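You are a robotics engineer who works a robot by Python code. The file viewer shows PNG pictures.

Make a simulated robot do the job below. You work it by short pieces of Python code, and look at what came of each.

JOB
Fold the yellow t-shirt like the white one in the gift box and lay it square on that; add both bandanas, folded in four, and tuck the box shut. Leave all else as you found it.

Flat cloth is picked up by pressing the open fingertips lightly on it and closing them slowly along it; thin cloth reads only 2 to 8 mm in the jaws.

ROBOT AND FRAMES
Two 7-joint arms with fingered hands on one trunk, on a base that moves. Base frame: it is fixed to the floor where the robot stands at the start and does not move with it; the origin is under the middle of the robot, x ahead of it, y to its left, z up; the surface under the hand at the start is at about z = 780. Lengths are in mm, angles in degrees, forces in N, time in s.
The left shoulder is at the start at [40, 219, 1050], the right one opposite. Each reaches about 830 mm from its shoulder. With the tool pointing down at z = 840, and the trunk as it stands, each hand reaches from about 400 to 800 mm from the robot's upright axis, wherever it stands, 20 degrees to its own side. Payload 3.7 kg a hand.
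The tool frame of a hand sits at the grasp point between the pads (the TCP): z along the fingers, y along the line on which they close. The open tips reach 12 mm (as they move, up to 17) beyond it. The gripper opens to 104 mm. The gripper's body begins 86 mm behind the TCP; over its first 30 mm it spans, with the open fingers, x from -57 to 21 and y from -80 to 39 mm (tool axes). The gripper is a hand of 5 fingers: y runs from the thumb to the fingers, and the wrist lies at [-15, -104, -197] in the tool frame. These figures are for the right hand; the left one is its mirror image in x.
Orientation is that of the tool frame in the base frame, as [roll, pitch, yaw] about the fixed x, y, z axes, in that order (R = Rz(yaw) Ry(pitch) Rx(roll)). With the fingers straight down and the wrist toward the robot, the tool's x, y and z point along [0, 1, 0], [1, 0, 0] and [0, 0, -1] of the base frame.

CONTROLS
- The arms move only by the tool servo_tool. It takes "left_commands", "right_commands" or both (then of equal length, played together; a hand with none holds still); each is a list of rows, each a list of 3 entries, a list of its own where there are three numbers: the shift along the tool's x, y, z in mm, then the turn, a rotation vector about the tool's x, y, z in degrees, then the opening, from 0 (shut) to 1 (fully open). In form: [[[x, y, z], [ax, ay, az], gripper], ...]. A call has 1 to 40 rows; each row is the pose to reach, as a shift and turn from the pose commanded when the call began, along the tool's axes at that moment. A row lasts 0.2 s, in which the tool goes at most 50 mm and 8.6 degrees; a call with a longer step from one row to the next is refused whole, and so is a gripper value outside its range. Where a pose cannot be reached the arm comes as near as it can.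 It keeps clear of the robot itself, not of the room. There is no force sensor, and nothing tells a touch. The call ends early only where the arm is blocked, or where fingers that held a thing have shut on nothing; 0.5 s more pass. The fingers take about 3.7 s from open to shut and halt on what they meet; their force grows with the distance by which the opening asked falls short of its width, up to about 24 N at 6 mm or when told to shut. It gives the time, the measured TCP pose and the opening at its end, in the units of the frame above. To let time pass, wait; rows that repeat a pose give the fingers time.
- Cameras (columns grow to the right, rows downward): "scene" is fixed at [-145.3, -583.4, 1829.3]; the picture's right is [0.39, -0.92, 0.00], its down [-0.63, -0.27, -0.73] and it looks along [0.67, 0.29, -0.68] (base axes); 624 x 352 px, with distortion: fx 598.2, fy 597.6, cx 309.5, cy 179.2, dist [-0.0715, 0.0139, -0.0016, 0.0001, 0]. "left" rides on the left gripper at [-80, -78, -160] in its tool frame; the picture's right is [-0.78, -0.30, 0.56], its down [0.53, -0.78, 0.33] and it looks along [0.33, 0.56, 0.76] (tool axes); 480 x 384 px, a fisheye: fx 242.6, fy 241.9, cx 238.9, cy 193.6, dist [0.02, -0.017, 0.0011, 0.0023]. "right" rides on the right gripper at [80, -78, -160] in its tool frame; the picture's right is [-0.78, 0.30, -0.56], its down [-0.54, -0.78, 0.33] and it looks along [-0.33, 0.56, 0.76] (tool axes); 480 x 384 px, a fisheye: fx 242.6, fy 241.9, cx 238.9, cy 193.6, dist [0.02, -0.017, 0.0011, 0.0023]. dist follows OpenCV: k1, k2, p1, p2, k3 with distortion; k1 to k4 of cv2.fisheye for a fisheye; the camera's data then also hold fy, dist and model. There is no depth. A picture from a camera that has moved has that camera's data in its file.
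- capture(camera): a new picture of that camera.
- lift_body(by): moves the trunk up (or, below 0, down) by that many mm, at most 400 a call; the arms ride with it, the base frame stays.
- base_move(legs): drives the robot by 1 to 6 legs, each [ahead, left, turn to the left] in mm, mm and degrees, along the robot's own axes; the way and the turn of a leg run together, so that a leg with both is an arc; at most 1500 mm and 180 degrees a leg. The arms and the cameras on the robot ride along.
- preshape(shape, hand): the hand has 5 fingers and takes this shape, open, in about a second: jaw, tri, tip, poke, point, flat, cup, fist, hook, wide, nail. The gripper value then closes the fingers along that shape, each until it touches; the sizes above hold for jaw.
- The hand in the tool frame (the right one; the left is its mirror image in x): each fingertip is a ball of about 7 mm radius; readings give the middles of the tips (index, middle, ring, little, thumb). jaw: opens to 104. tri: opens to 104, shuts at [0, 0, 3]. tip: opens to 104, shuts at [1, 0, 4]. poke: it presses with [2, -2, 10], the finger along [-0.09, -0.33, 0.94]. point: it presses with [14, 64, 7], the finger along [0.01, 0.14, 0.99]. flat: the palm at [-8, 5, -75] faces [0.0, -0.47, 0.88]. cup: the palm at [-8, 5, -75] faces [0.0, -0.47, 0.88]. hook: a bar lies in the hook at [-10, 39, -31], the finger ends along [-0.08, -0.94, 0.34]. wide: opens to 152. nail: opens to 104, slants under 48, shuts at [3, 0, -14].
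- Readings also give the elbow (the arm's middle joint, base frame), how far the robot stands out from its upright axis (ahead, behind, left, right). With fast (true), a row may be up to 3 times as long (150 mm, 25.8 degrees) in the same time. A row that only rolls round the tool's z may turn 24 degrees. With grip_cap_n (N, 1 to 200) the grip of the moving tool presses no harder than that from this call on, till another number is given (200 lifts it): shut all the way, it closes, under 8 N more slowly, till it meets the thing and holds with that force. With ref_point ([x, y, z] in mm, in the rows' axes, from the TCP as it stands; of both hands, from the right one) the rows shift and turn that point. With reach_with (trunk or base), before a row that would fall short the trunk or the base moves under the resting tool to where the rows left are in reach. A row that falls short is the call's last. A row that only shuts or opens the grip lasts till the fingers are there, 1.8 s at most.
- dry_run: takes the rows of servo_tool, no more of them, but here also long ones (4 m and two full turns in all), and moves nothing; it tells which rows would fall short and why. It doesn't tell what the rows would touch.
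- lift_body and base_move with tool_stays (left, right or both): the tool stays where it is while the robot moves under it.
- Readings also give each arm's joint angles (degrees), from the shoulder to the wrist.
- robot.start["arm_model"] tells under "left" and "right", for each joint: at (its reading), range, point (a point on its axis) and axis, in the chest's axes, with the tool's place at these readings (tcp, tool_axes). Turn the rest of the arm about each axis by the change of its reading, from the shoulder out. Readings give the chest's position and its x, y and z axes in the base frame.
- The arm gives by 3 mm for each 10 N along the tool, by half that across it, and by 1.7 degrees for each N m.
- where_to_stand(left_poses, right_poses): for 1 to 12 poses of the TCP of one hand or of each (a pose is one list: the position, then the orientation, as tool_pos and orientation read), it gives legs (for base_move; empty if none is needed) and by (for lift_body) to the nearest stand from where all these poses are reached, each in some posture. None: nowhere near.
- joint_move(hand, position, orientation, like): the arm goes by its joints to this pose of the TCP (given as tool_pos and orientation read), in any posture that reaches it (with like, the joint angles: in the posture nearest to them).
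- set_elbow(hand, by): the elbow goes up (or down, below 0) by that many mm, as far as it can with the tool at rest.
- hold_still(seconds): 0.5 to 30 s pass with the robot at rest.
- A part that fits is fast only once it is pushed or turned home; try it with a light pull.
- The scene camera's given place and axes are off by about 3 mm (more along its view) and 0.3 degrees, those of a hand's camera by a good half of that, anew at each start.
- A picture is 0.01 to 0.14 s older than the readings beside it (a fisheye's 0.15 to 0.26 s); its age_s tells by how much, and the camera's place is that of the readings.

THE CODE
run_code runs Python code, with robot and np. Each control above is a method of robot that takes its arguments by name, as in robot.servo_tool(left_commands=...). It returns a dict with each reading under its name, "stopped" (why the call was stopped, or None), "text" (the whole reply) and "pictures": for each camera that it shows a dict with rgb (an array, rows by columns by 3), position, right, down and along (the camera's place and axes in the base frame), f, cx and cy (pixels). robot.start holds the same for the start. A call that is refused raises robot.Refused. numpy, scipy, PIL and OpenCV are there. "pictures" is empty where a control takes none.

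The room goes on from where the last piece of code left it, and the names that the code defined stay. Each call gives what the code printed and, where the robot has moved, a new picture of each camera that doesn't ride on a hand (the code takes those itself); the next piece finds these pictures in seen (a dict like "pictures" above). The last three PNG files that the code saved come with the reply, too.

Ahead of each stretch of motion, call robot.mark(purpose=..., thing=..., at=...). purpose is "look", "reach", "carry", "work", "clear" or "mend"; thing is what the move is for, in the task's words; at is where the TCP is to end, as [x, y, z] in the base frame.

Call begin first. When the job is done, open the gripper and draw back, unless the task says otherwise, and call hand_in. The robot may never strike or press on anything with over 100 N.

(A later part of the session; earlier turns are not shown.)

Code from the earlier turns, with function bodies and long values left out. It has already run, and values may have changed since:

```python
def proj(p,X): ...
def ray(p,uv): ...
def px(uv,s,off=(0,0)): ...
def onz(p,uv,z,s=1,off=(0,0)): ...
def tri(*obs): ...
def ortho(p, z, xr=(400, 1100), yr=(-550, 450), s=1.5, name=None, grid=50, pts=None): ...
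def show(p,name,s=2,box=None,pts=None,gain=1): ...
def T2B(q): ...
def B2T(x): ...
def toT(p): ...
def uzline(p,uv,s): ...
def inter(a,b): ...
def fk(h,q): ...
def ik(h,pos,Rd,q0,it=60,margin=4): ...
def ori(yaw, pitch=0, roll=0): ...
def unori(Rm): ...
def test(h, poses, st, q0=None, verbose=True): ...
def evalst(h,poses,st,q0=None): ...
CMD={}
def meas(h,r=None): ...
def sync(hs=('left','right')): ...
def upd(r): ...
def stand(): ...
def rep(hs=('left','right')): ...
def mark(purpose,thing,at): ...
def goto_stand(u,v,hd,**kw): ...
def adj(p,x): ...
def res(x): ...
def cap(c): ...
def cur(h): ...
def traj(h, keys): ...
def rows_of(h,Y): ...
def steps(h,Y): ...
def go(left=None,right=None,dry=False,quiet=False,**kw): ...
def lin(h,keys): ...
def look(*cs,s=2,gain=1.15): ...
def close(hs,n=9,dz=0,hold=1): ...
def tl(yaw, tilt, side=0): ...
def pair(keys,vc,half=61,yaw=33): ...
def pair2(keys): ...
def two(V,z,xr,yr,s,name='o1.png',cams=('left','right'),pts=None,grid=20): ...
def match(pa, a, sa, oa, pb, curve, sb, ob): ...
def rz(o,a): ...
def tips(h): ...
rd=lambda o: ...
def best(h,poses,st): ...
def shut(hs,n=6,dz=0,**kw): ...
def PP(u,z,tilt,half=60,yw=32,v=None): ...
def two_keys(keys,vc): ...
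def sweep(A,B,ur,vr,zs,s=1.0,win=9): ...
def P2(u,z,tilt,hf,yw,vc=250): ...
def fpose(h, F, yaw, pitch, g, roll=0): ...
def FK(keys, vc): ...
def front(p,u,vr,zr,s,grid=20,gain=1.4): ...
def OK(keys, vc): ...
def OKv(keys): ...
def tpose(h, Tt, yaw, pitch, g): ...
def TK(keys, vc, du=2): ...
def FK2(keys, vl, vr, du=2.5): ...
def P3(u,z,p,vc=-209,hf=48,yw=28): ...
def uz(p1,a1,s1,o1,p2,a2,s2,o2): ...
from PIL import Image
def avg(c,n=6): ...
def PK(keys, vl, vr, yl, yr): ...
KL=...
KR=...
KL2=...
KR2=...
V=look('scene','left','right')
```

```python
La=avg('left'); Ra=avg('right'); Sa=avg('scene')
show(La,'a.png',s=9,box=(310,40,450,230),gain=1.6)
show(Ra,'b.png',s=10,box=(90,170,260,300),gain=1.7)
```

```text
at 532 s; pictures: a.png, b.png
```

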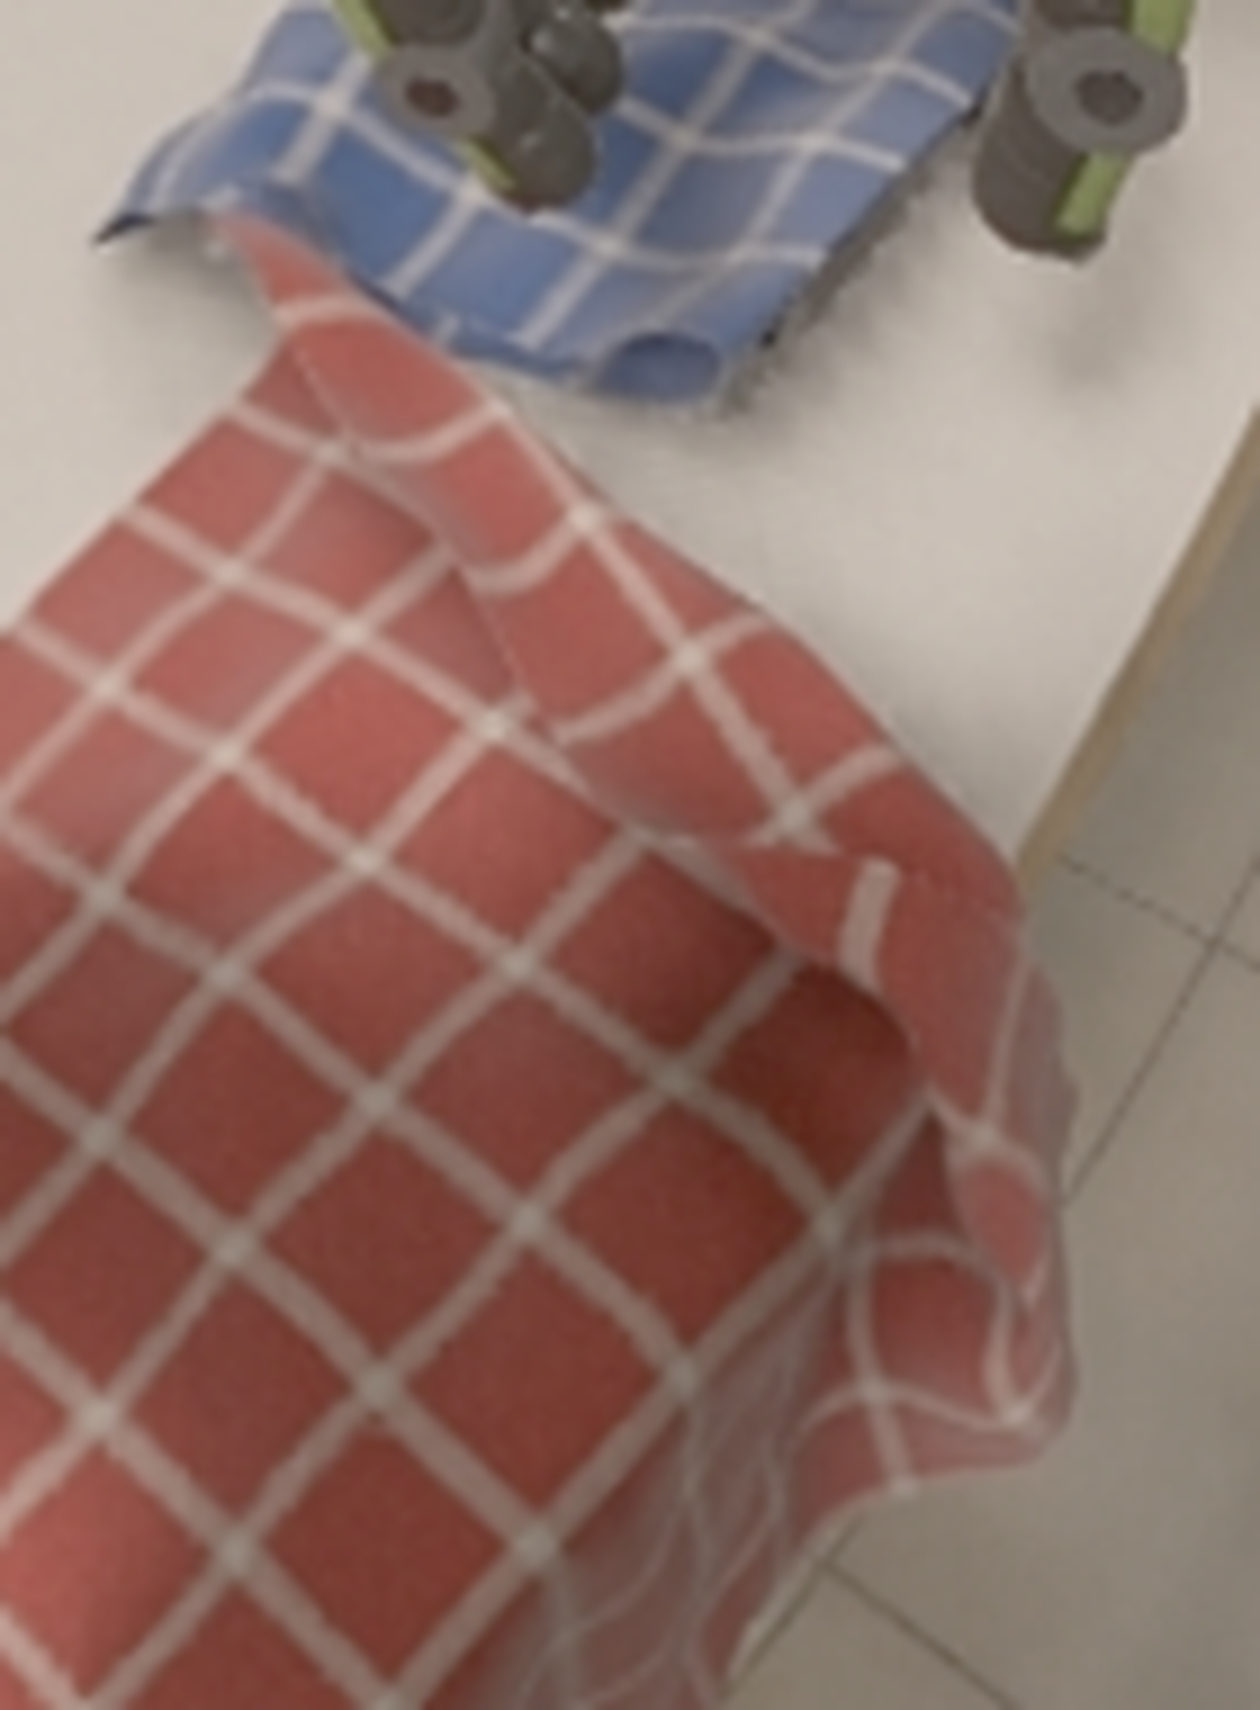

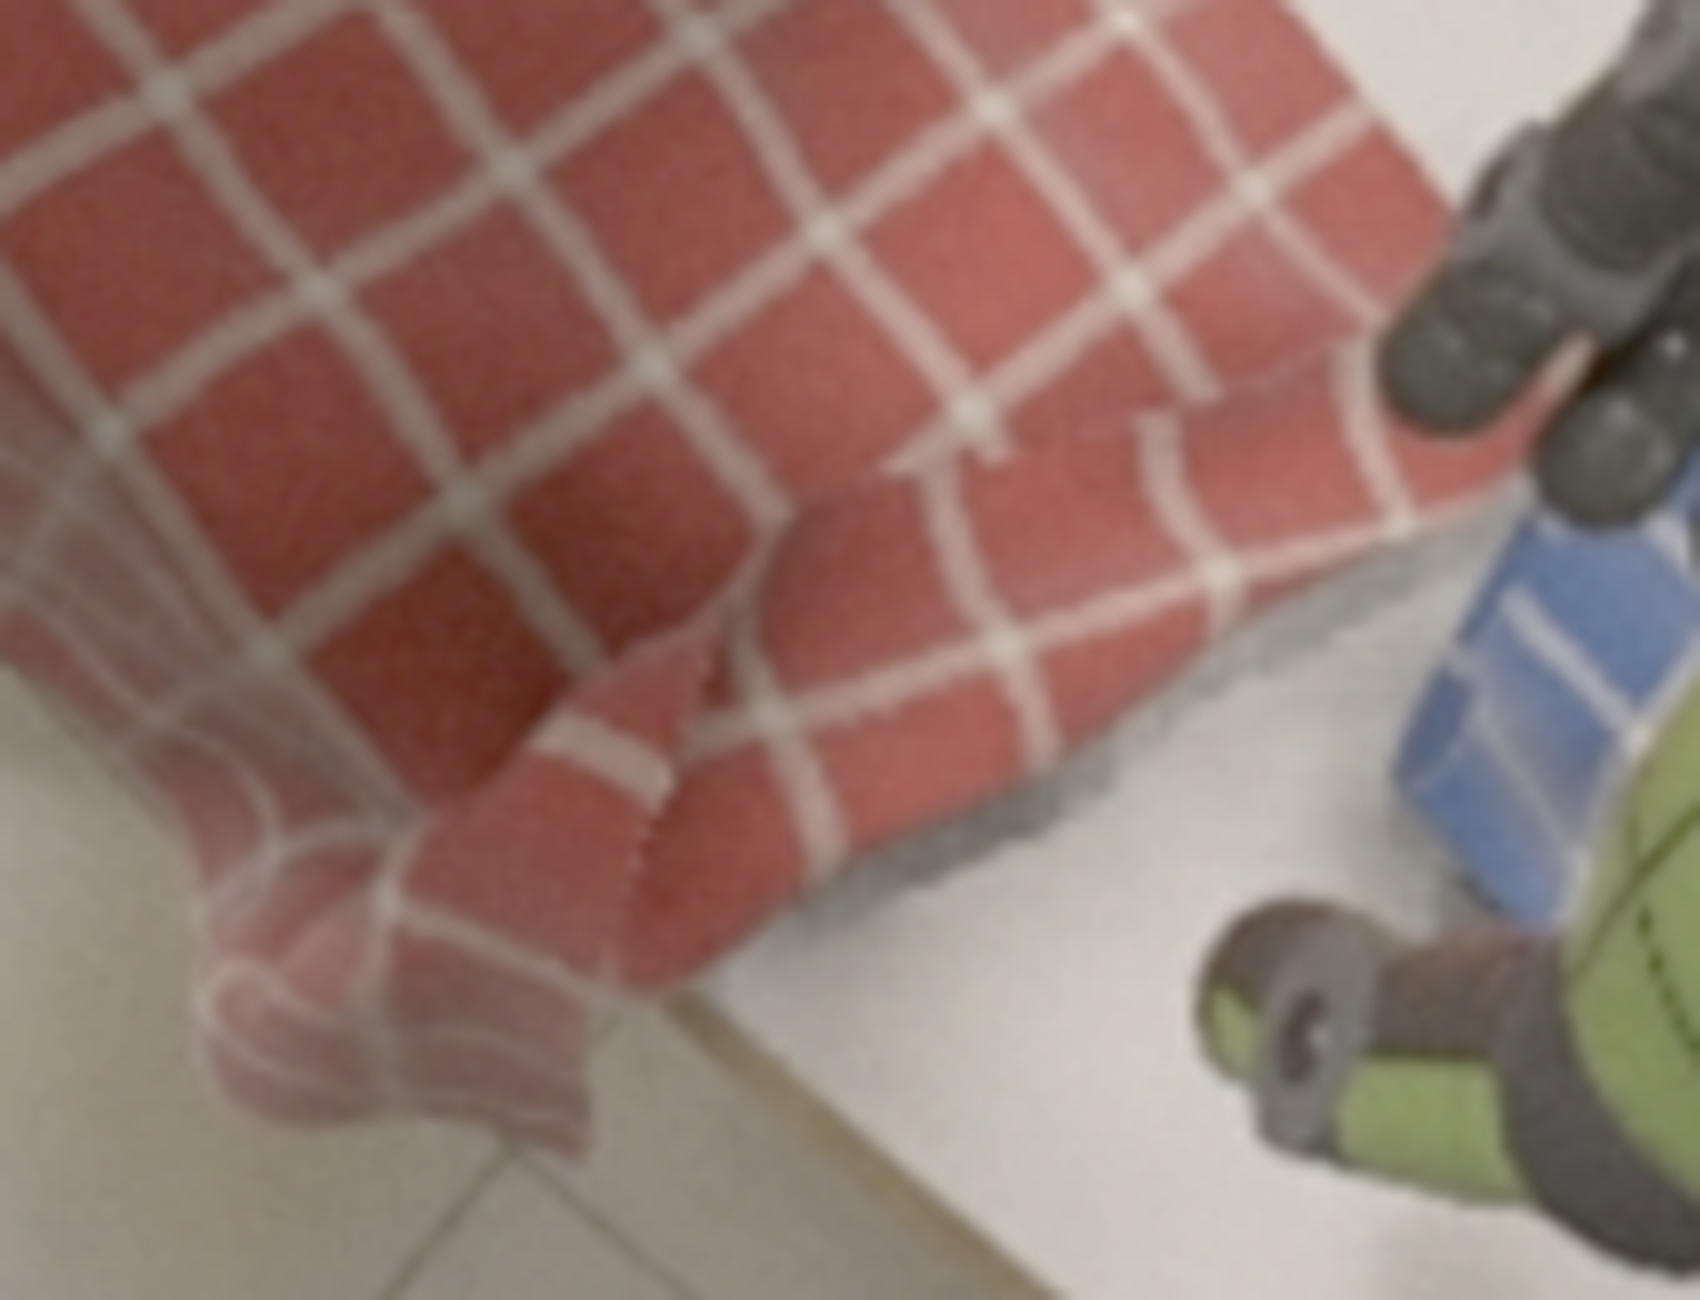

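```python
mark('work','red bandana',[711,440,788])
KL=[(6,[660,424,835,-20,3,0,.15]),(10,[675,422,803,-20,3,0,.1]),(13,[675,422,787,-20,3,0,.1]),(14,[676,422.5,787,-20,3,0,.1]),(19,[709,440,787,-20,3,0,.1])]
KR=[(6,fpose('right',[560,275,850],55,-4,.62)),(10,fpose('right',[557,292,806],80,-8,.72)),(13,fpose('right',[557,292,787.5],80,-8,.72)),(14,fpose('right',[558,292.5,787.5],80,-8,.72)),(19,fpose('right',[595,308,787.5],80,-8,.72))]
r=go(left=KL,right=KR,dry=True)
```

```text
{'left': (np.float64(23.2), np.float64(0.0)), 'right': (np.float64(12.1), np.float64(8.3))}
every row is in reach
left fingertips at the last pose, as now bent (base frame): [[798.0, 284.0, 785.0], [807.0, 299.0, 785.0], [815.0, 313.0, 789.0], [824.0, 326.0, 801.0], [752.0, 318.0, 783.0]]
right fingertips at the last pose, as now bent (base frame): [[627.0, 183.0, 790.0], [643.0, 177.0, 790.0], [658.0, 172.0, 794.0], [674.0, 169.0, 806.0], [613.0, 128.0, 799.0]]
at 532 s; pictures: scene
```

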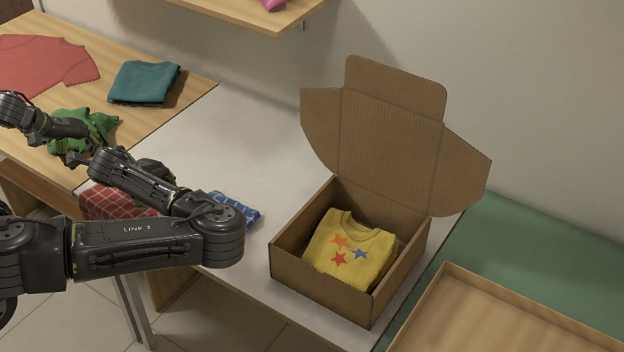

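```python
rep()
print(stand())
print(KL); print(KR)
print(CMD)
V=look('scene','left','right')
```

```text
t 531.0 stopped None stand [1.3960e+02 2.9940e+02 3.0000e-01 1.1495e+03]
  left [558.8 444.3 885.6] [-19.9   3.1   0.1] w 40.9 | meas-cmd [-1.2 -0.7  0.6] q [ 75  58 -89 132  40 -66  64] elb [ 360.  774. 1101.]
  right [559.  225.3 885.8] [15.1  3.1  0.1] w 40.3 | meas-cmd [-1.   0.3  0.8] q [ 76  40 -91 129  36 -79  79] elb [ 428. -112. 1089.]
(np.float64(139.56693491337884), np.float64(299.4483439240977), 0.3000000000000007, 1149.5)
[(6, [660, 424, 835, -20, 3, 0, 0.15]), (10, [675, 422, 803, -20, 3, 0, 0.1]), (13, [675, 422, 787, -20, 3, 0, 0.1]), (14, [676, 422.5, 787, -20, 3, 0, 0.1]), (19, [709, 440, 787, -20, 3, 0, 0.1])]
[(6, [np.float64(535.6398441308235), np.float64(244.568708940561), np.float64(856.2287182056289), 55, -4, 0, 0.62]), (10, [np.float64(546.9807412294955), np.float64(249.57488609665148), np.float64(815.6507908472609), 80, -8, 0, 0.72]), (13, [np.float64(546.9807412294955), np.float64(249.57488609665148), np.float64(797.1507908472609), 80, -8, 0, 0.72]), (14, [np.float64(547.9807412294955), np.float64(250.07488609665148), np.float64(797.1507908472609), 80, -8, 0, 0.72]), (19, [np.float64(584.9807412294955), np.float64(265.5748860966515), np.float64(797.1507908472609), 80, -8, 0, 0.72])]
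{'left': (array([560., 445., 885.]), array([[ 0.34202014,  0.9384048 ,  0.04917971],
       [ 0.93969262, -0.34155142, -0.01789995],
       [ 0.        ,  0.05233596, -0.99862953]]), np.float64(0.4)), 'right': (array([560., 225., 885.]), array([[-0.25881905,  0.96460206,  0.05055265],
       [ 0.96592583,  0.25846434,  0.01354554],
       [ 0.        ,  0.05233596, -0.99862953]]), np.float64(0.4))}
at 532 s; pictures: scene_z.png, left.png, right.png
```

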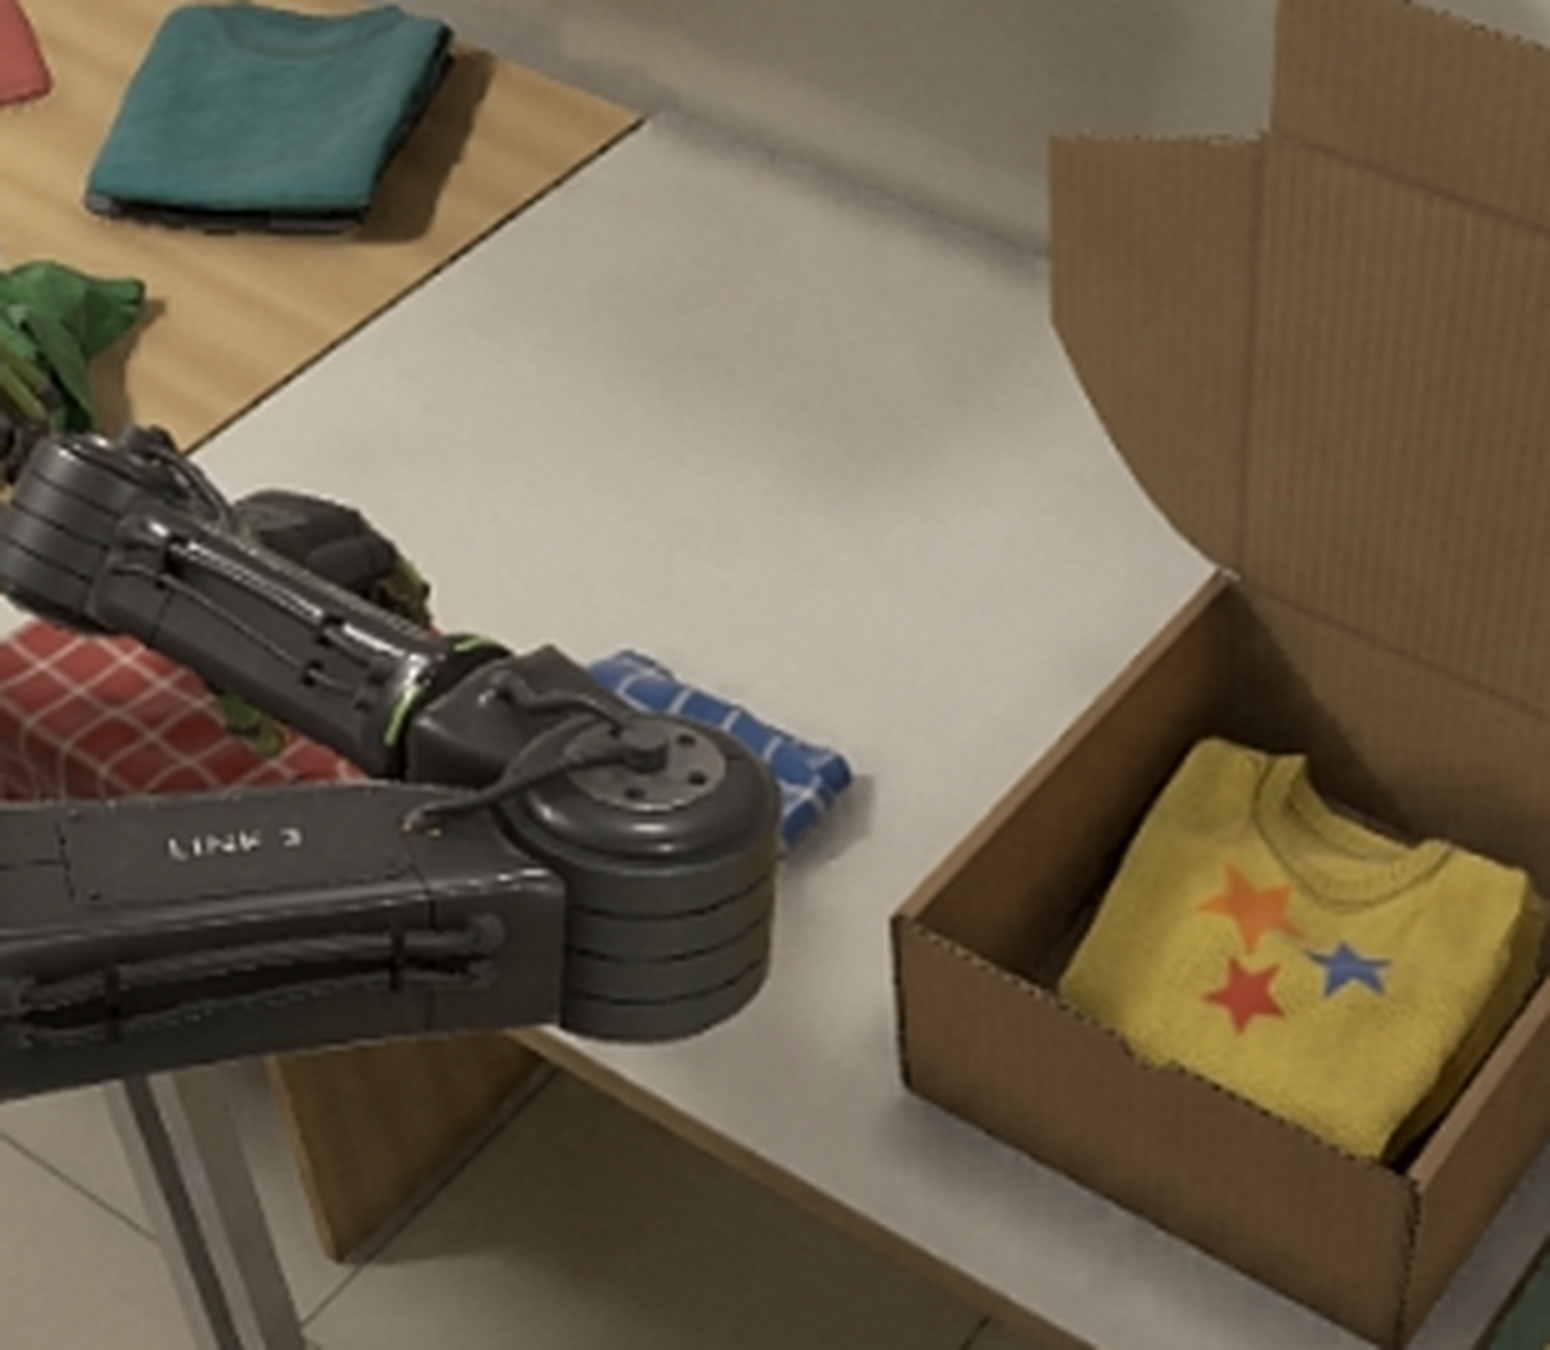

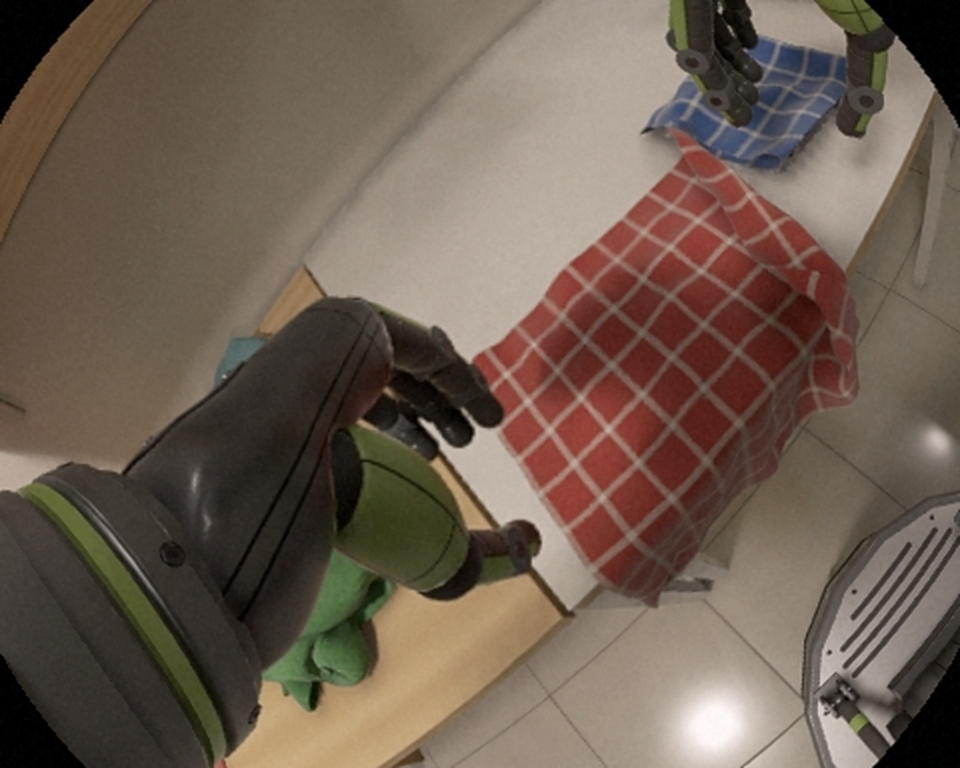

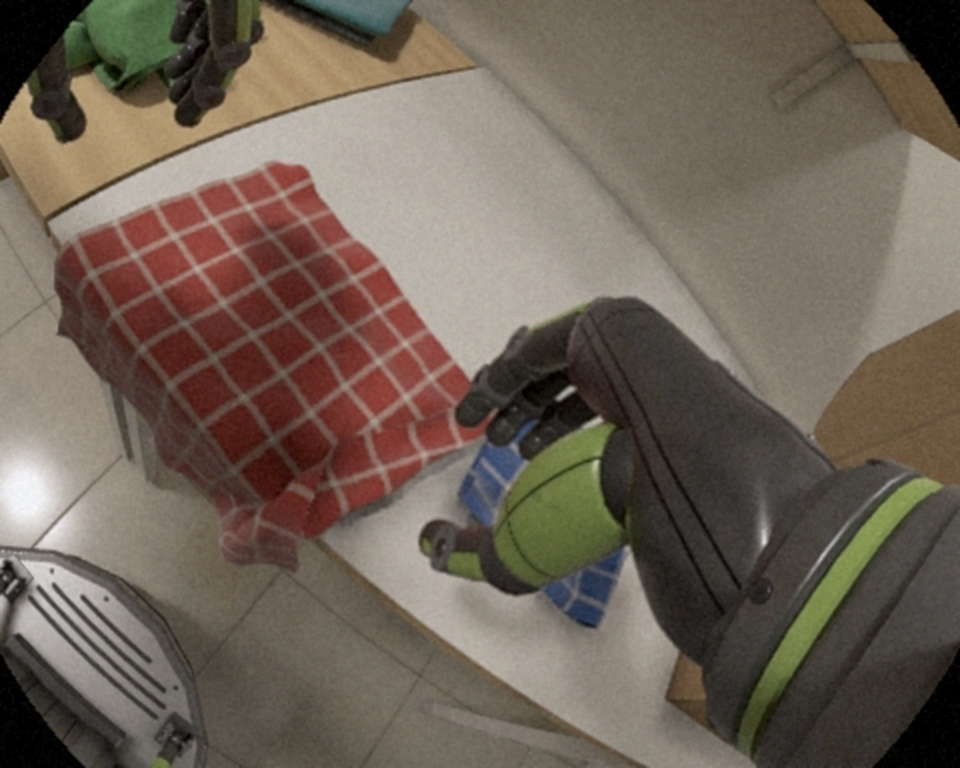

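```python
V={c:avg(c,4) for c in ('left','right')}
two(V,783,(460,780),(20,500),2,name='o1.png')
print(go(left=KL,right=KR,dry=True)['stopped'])
```

```text
{'left': (np.float64(23.2), np.float64(0.0)), 'right': (np.float64(12.1), np.float64(8.3))}
every row is in reach
left fingertips at the last pose, as now bent (base frame): [[798.0, 284.0, 785.0], [807.0, 299.0, 785.0], [815.0, 313.0, 789.0], [824.0, 326.0, 801.0], [752.0, 318.0, 783.0]]
right fingertips at the last pose, as now bent (base frame): [[627.0, 183.0, 790.0], [643.0, 177.0, 790.0], [658.0, 172.0, 794.0], [674.0, 169.0, 806.0], [613.0, 128.0, 799.0]]
None
at 532 s; pictures: scene, o1.png
```

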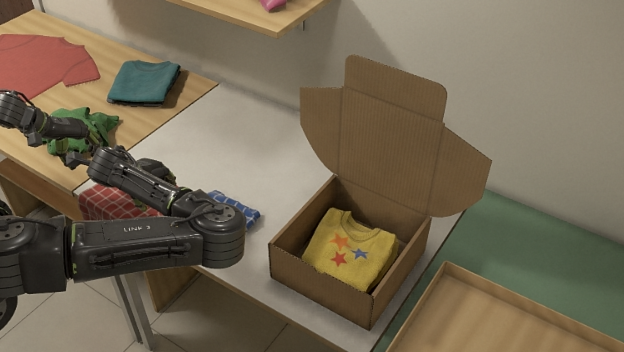

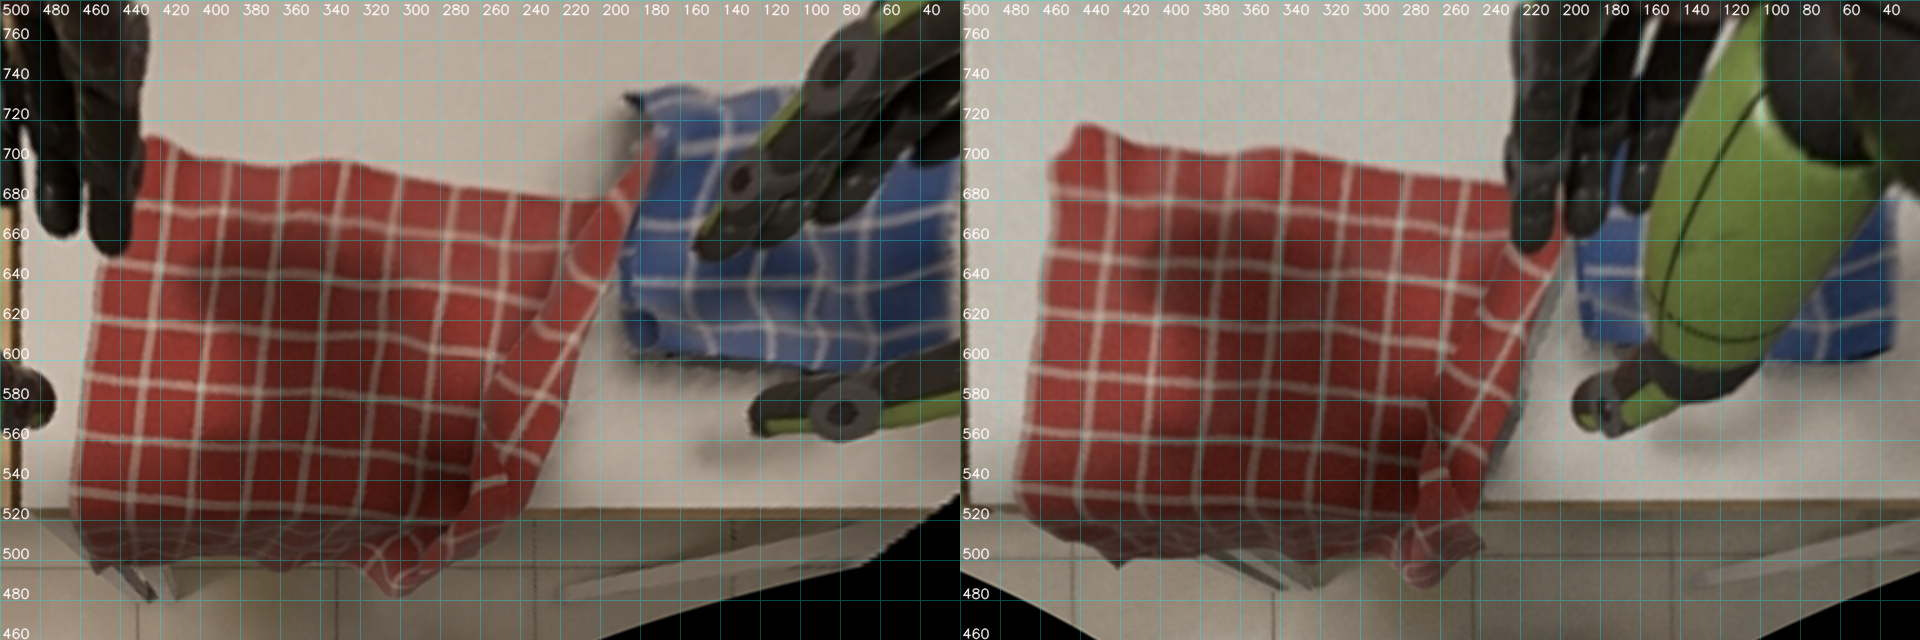

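```python
mark('work','red bandana',(709,440,787))
r=go(left=KL,right=KR)
V={c:avg(c,3) for c in ('left','right')}
two(V,783,(460,780),(20,500),2,name='o1.png')
show(V['left'],'left.png',2,gain=1.15); show(V['right'],'right.png',2,gain=1.15)
```

```text
t 535.9 stopped None stand [1.3960e+02 2.9940e+02 3.0000e-01 1.1495e+03]
  left [707.9 437.9 789.6] [-20.2   3.   -0. ] w 10.2 | meas-cmd [-1.1 -2.1  2.6] q [ 70  40 -93  91  44 -44  49] elb [ 420.  707. 1063.]
  right [584.2 265.3 798.3] [79.9 -8.  -0.1] w 76.6 | meas-cmd [-0.7 -0.3  1.1] q [  79   30 -101   95   86  -46  -16] elb [ 458.  -65. 1091.]
  wall 7s
at 536 s; pictures: scene, o1.png, left.png, right.png
```

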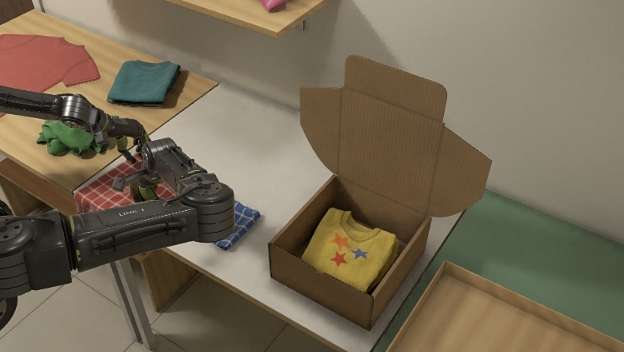

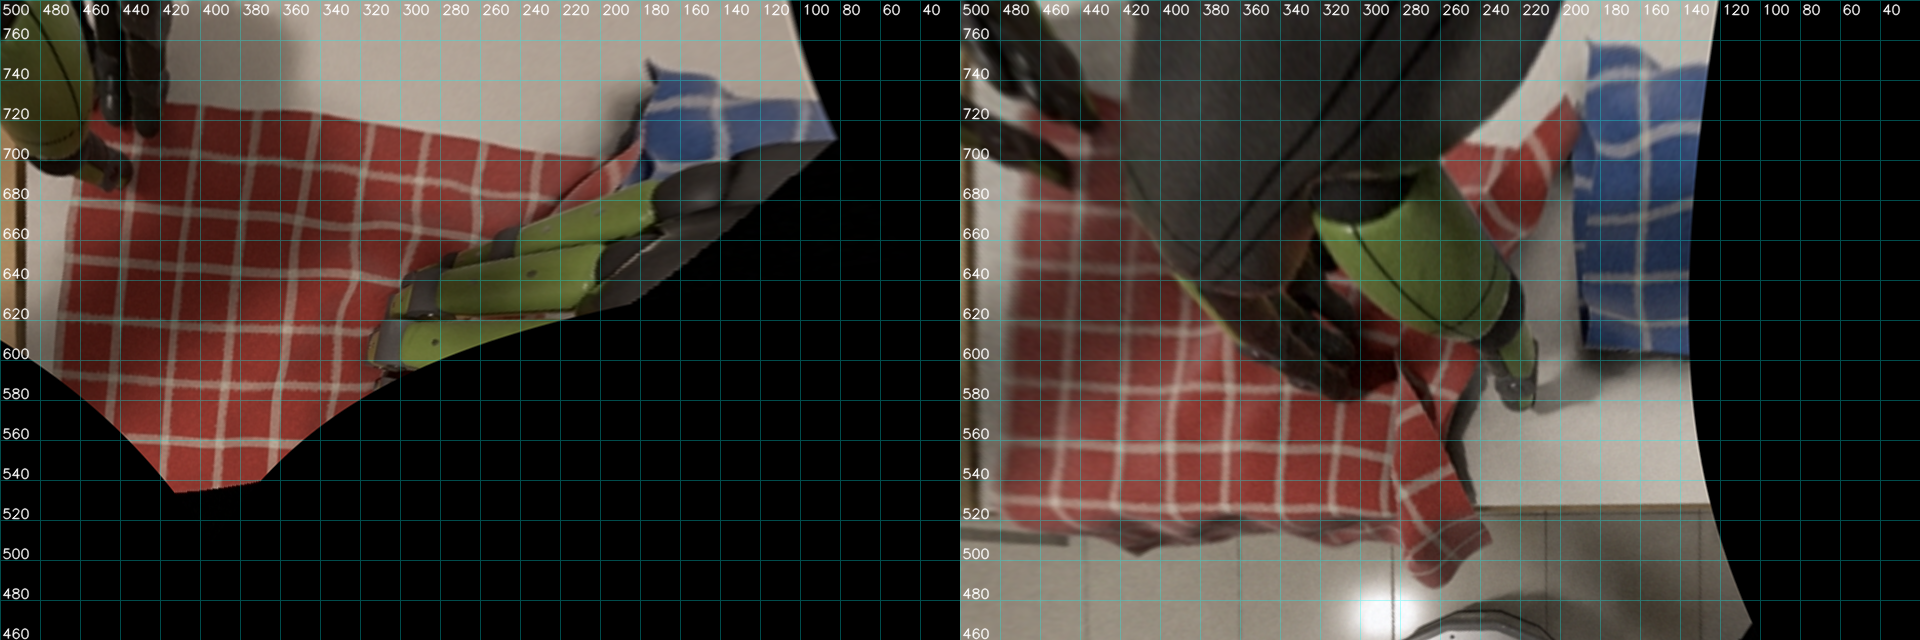

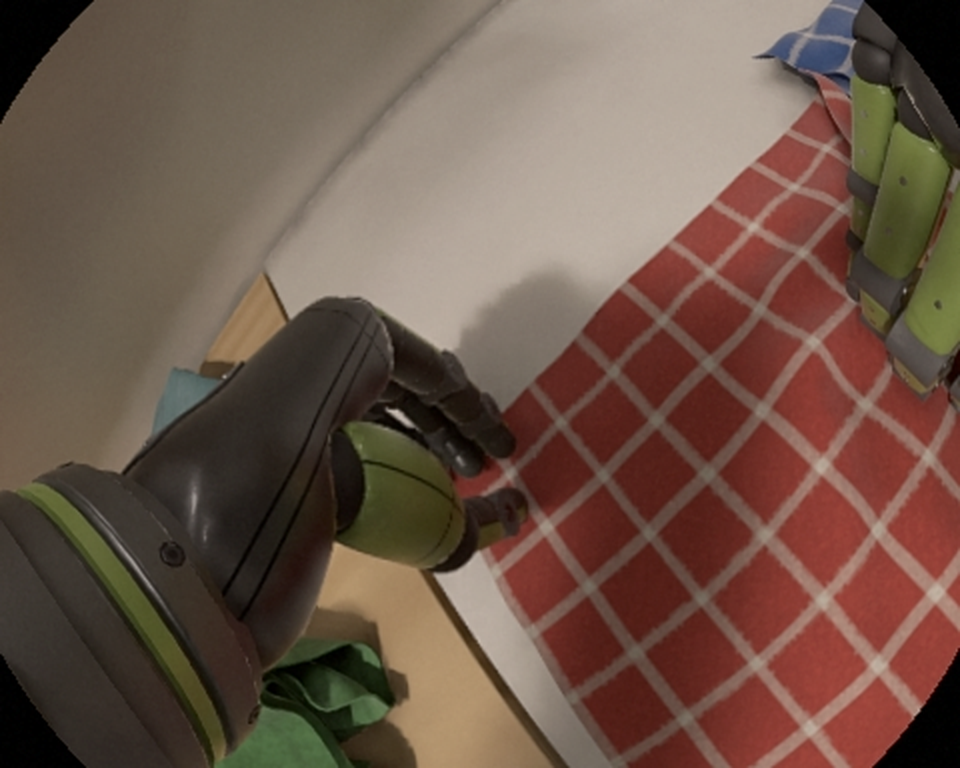

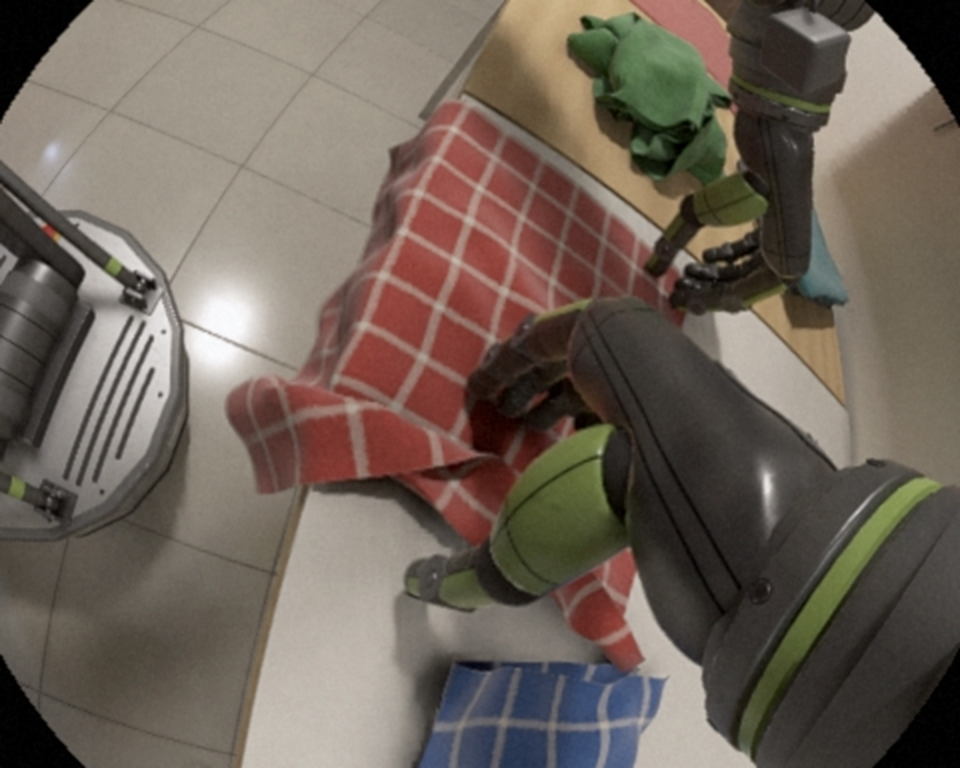

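```python
V['right']=avg('right',8)
show(V['right'],'right.png',6,(90,150,350,384),gain=1.2)
print(np.round(tips('right'),1))
Image.fromarray(ortho(V['right'],790,(470,740),(150,400),4,grid=20)).save('o1.png')
```

```text
[[585.3 309.  788.1]
 [602.7 307.  787.7]
 [618.2 305.  792.2]
 [635.1 305.  805.6]
 [576.3 221.  801.6]]
at 538 s; pictures: right.png, o1.png
```

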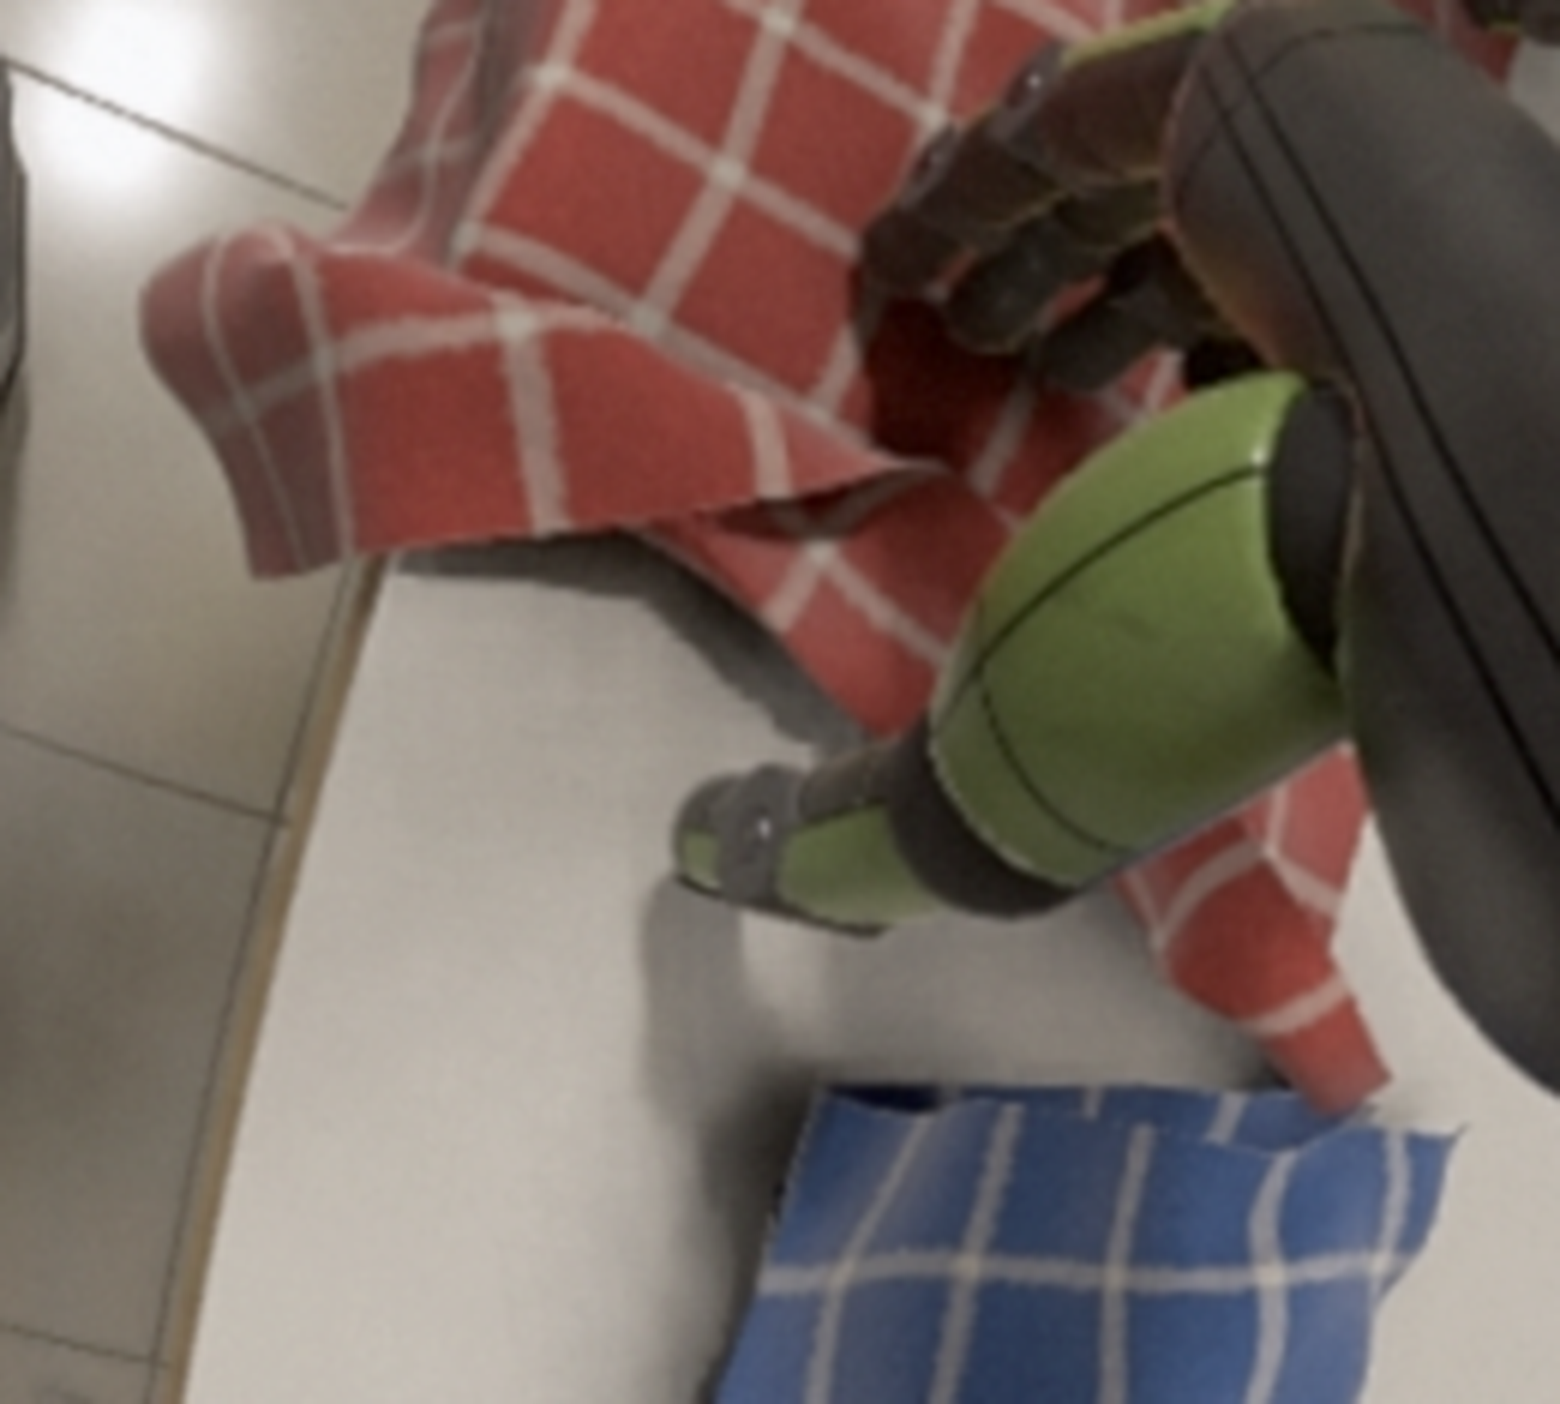

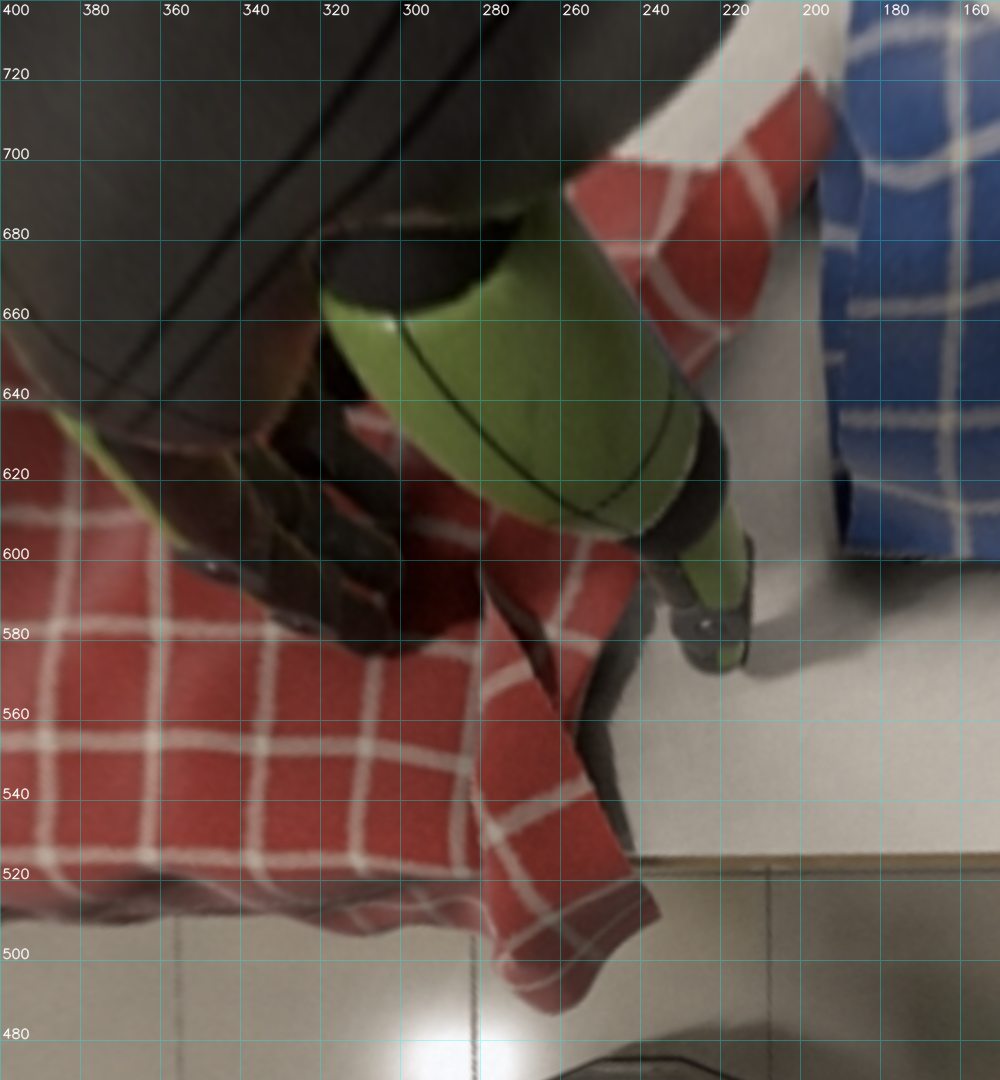

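```python
KL=[(2,[702,441,803,-18,3,0,.14]),(6,[620,447,812,-6,3,0,.36]),(8,[591,448,803,0,3,0,.44]),(11,[590,448,786.5,0,3,0,.44])]
c=list(cur('right'))
KR=[(9,c),(11,fpose('right',(592,308,792.5),80,-8,.72)),(14,fpose('right',(584,272,792.5),80,-8,.72)),(20,fpose('right',(564,207,792.5),80,-8,.72)),
    (23,fpose('right',(560,200,818),72,-6,.66)),(34,[566,228,850,5,3,0,.44])]
go(left=KL,right=KR,dry=True)
YR=traj('right',KR); print(np.round(YR[8:],1))
```

```text
{'left': (np.float64(25.5), np.float64(3.8)), 'right': (np.float64(15.0), np.float64(8.0))}
every row is in reach
left fingertips at the last pose, as now bent (base frame): [[672.0, 325.0, 783.0], [675.0, 342.0, 783.0], [679.0, 358.0, 787.0], [683.0, 373.0, 799.0], [649.0, 336.0, 784.0]]
right fingertips at the last pose, as now bent (base frame): [[642.0, 123.0, 849.0], [641.0, 106.0, 849.0], [639.0, 90.0, 853.0], [639.0, 74.0, 867.0], [553.0, 126.0, 845.0]]
[[ 5.850e+02  2.656e+02  7.972e+02  8.000e+01 -8.000e+00 -0.000e+00  7.000e-01]
 [ 5.840e+02  2.656e+02  7.997e+02  8.000e+01 -8.000e+00 -0.000e+00  7.000e-01]
 [ 5.820e+02  2.656e+02  8.022e+02  8.000e+01 -8.000e+00  0.000e+00  7.000e-01]
 [ 5.797e+02  2.588e+02  8.022e+02  8.000e+01 -8.000e+00  0.000e+00  7.000e-01]
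 [ 5.769e+02  2.440e+02  8.022e+02  8.000e+01 -8.000e+00  0.000e+00  7.000e-01]
 [ 5.740e+02  2.296e+02  8.022e+02  8.000e+01 -8.000e+00  0.000e+00  7.000e-01]
 [ 5.709e+02  2.170e+02  8.022e+02  8.000e+01 -8.000e+00  0.000e+00  7.000e-01]
 [ 5.676e+02  2.032e+02  8.022e+02  8.000e+01 -8.000e+00  0.000e+00  7.000e-01]
 [ 5.641e+02  1.896e+02  8.022e+02  8.000e+01 -8.000e+00  0.000e+00  7.000e-01]
 [ 5.606e+02  1.776e+02  8.022e+02  8.000e+01 -8.000e+00  0.000e+00  7.000e-01]
 [ 5.572e+02  1.688e+02  8.022e+02  8.000e+01 -8.000e+00  0.000e+00  7.000e-01]
 [ 5.540e+02  1.646e+02  8.022e+02  8.000e+01 -8.000e+00  0.000e+00  7.000e-01]
 [ 5.503e+02  1.633e+02  8.074e+02  7.870e+01 -7.600e+00  0.000e+00  7.000e-01]
 [ 5.467e+02  1.624e+02  8.180e+02  7.560e+01 -6.800e+00  0.000e+00  7.000e-01]
 [ 5.450e+02  1.620e+02  8.258e+02  7.200e+01 -6.000e+00  0.000e+00  7.000e-01]
 [ 5.455e+02  1.634e+02  8.295e+02  6.770e+01 -5.200e+00  0.000e+00  6.000e-01]
 [ 5.466e+02  1.673e+02  8.331e+02  6.190e+01 -4.300e+00  0.000e+00  6.000e-01]
 [ 5.484e+02  1.731e+02  8.363e+02  5.510e+01 -3.300e+00  0.000e+00  6.000e-01]
 [ 5.505e+02  1.803e+02  8.393e+02  4.750e+01 -2.300e+00  0.000e+00  6.000e-01]
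 [ 5.530e+02  1.884e+02  8.420e+02  3.960e+01 -1.200e+00  0.000e+00  5.000e-01]
 [ 5.557e+02  1.970e+02  8.443e+02  3.160e+01 -2.000e-01  0.000e+00  5.000e-01]
 [ 5.583e+02  2.054e+02  8.463e+02  2.410e+01  7.000e-01  0.000e+00  5.000e-01]
 [ 5.608e+02  2.133e+02  8.479e+02  1.730e+01  1.600e+00  0.000e+00  5.000e-01]
 [ 5.630e+02  2.200e+02  8.490e+02  1.160e+01  2.200e+00  0.000e+00  5.000e-01]
 [ 5.648e+02  2.251e+02  8.498e+02  7.400e+00  2.700e+00  0.000e+00  4.000e-01]
 [ 5.660e+02  2.280e+02  8.500e+02  5.000e+00  3.000e+00  0.000e+00  4.000e-01]]
at 538 s; pictures: scene
```

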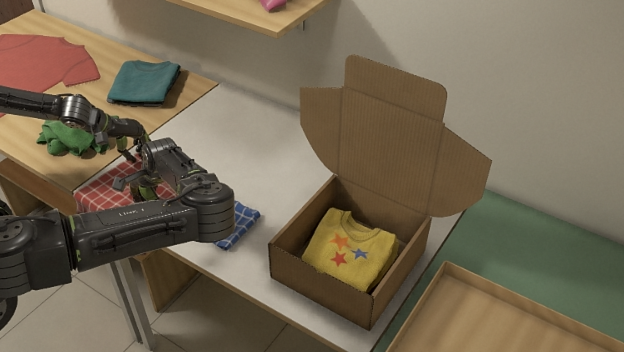

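```python
mark('work','red bandana',(554,165,802))
r=go(left=KL,right=KR[:4])
V={c:avg(c,4) for c in ('left','right')}
two(V,785,(460,780),(20,500),2,name='o1.png')
show(V['left'],'left.png',2,gain=1.15); show(V['right'],'right.png',2,gain=1.15)
```

```text
t 542.6 stopped None stand [1.3960e+02 2.9940e+02 3.0000e-01 1.1495e+03]
  left [589.7 447.8 791.3] [ 0.1  2.9 -0. ] w 44.9 | meas-cmd [-0.3 -0.2  4.8] q [ 61  47 -91 120  22 -73  84] elb [ 382.  735. 1039.]
  right [553.3 165.1 802.7] [79.9 -8.2 -0.2] w 76.6 | meas-cmd [-0.7  0.5  0.5] q [  79   48 -102  106   89  -46  -25] elb [ 401. -146. 1104.]
  wall 13s
at 543 s; pictures: scene, o1.png, left.png, right.png
```

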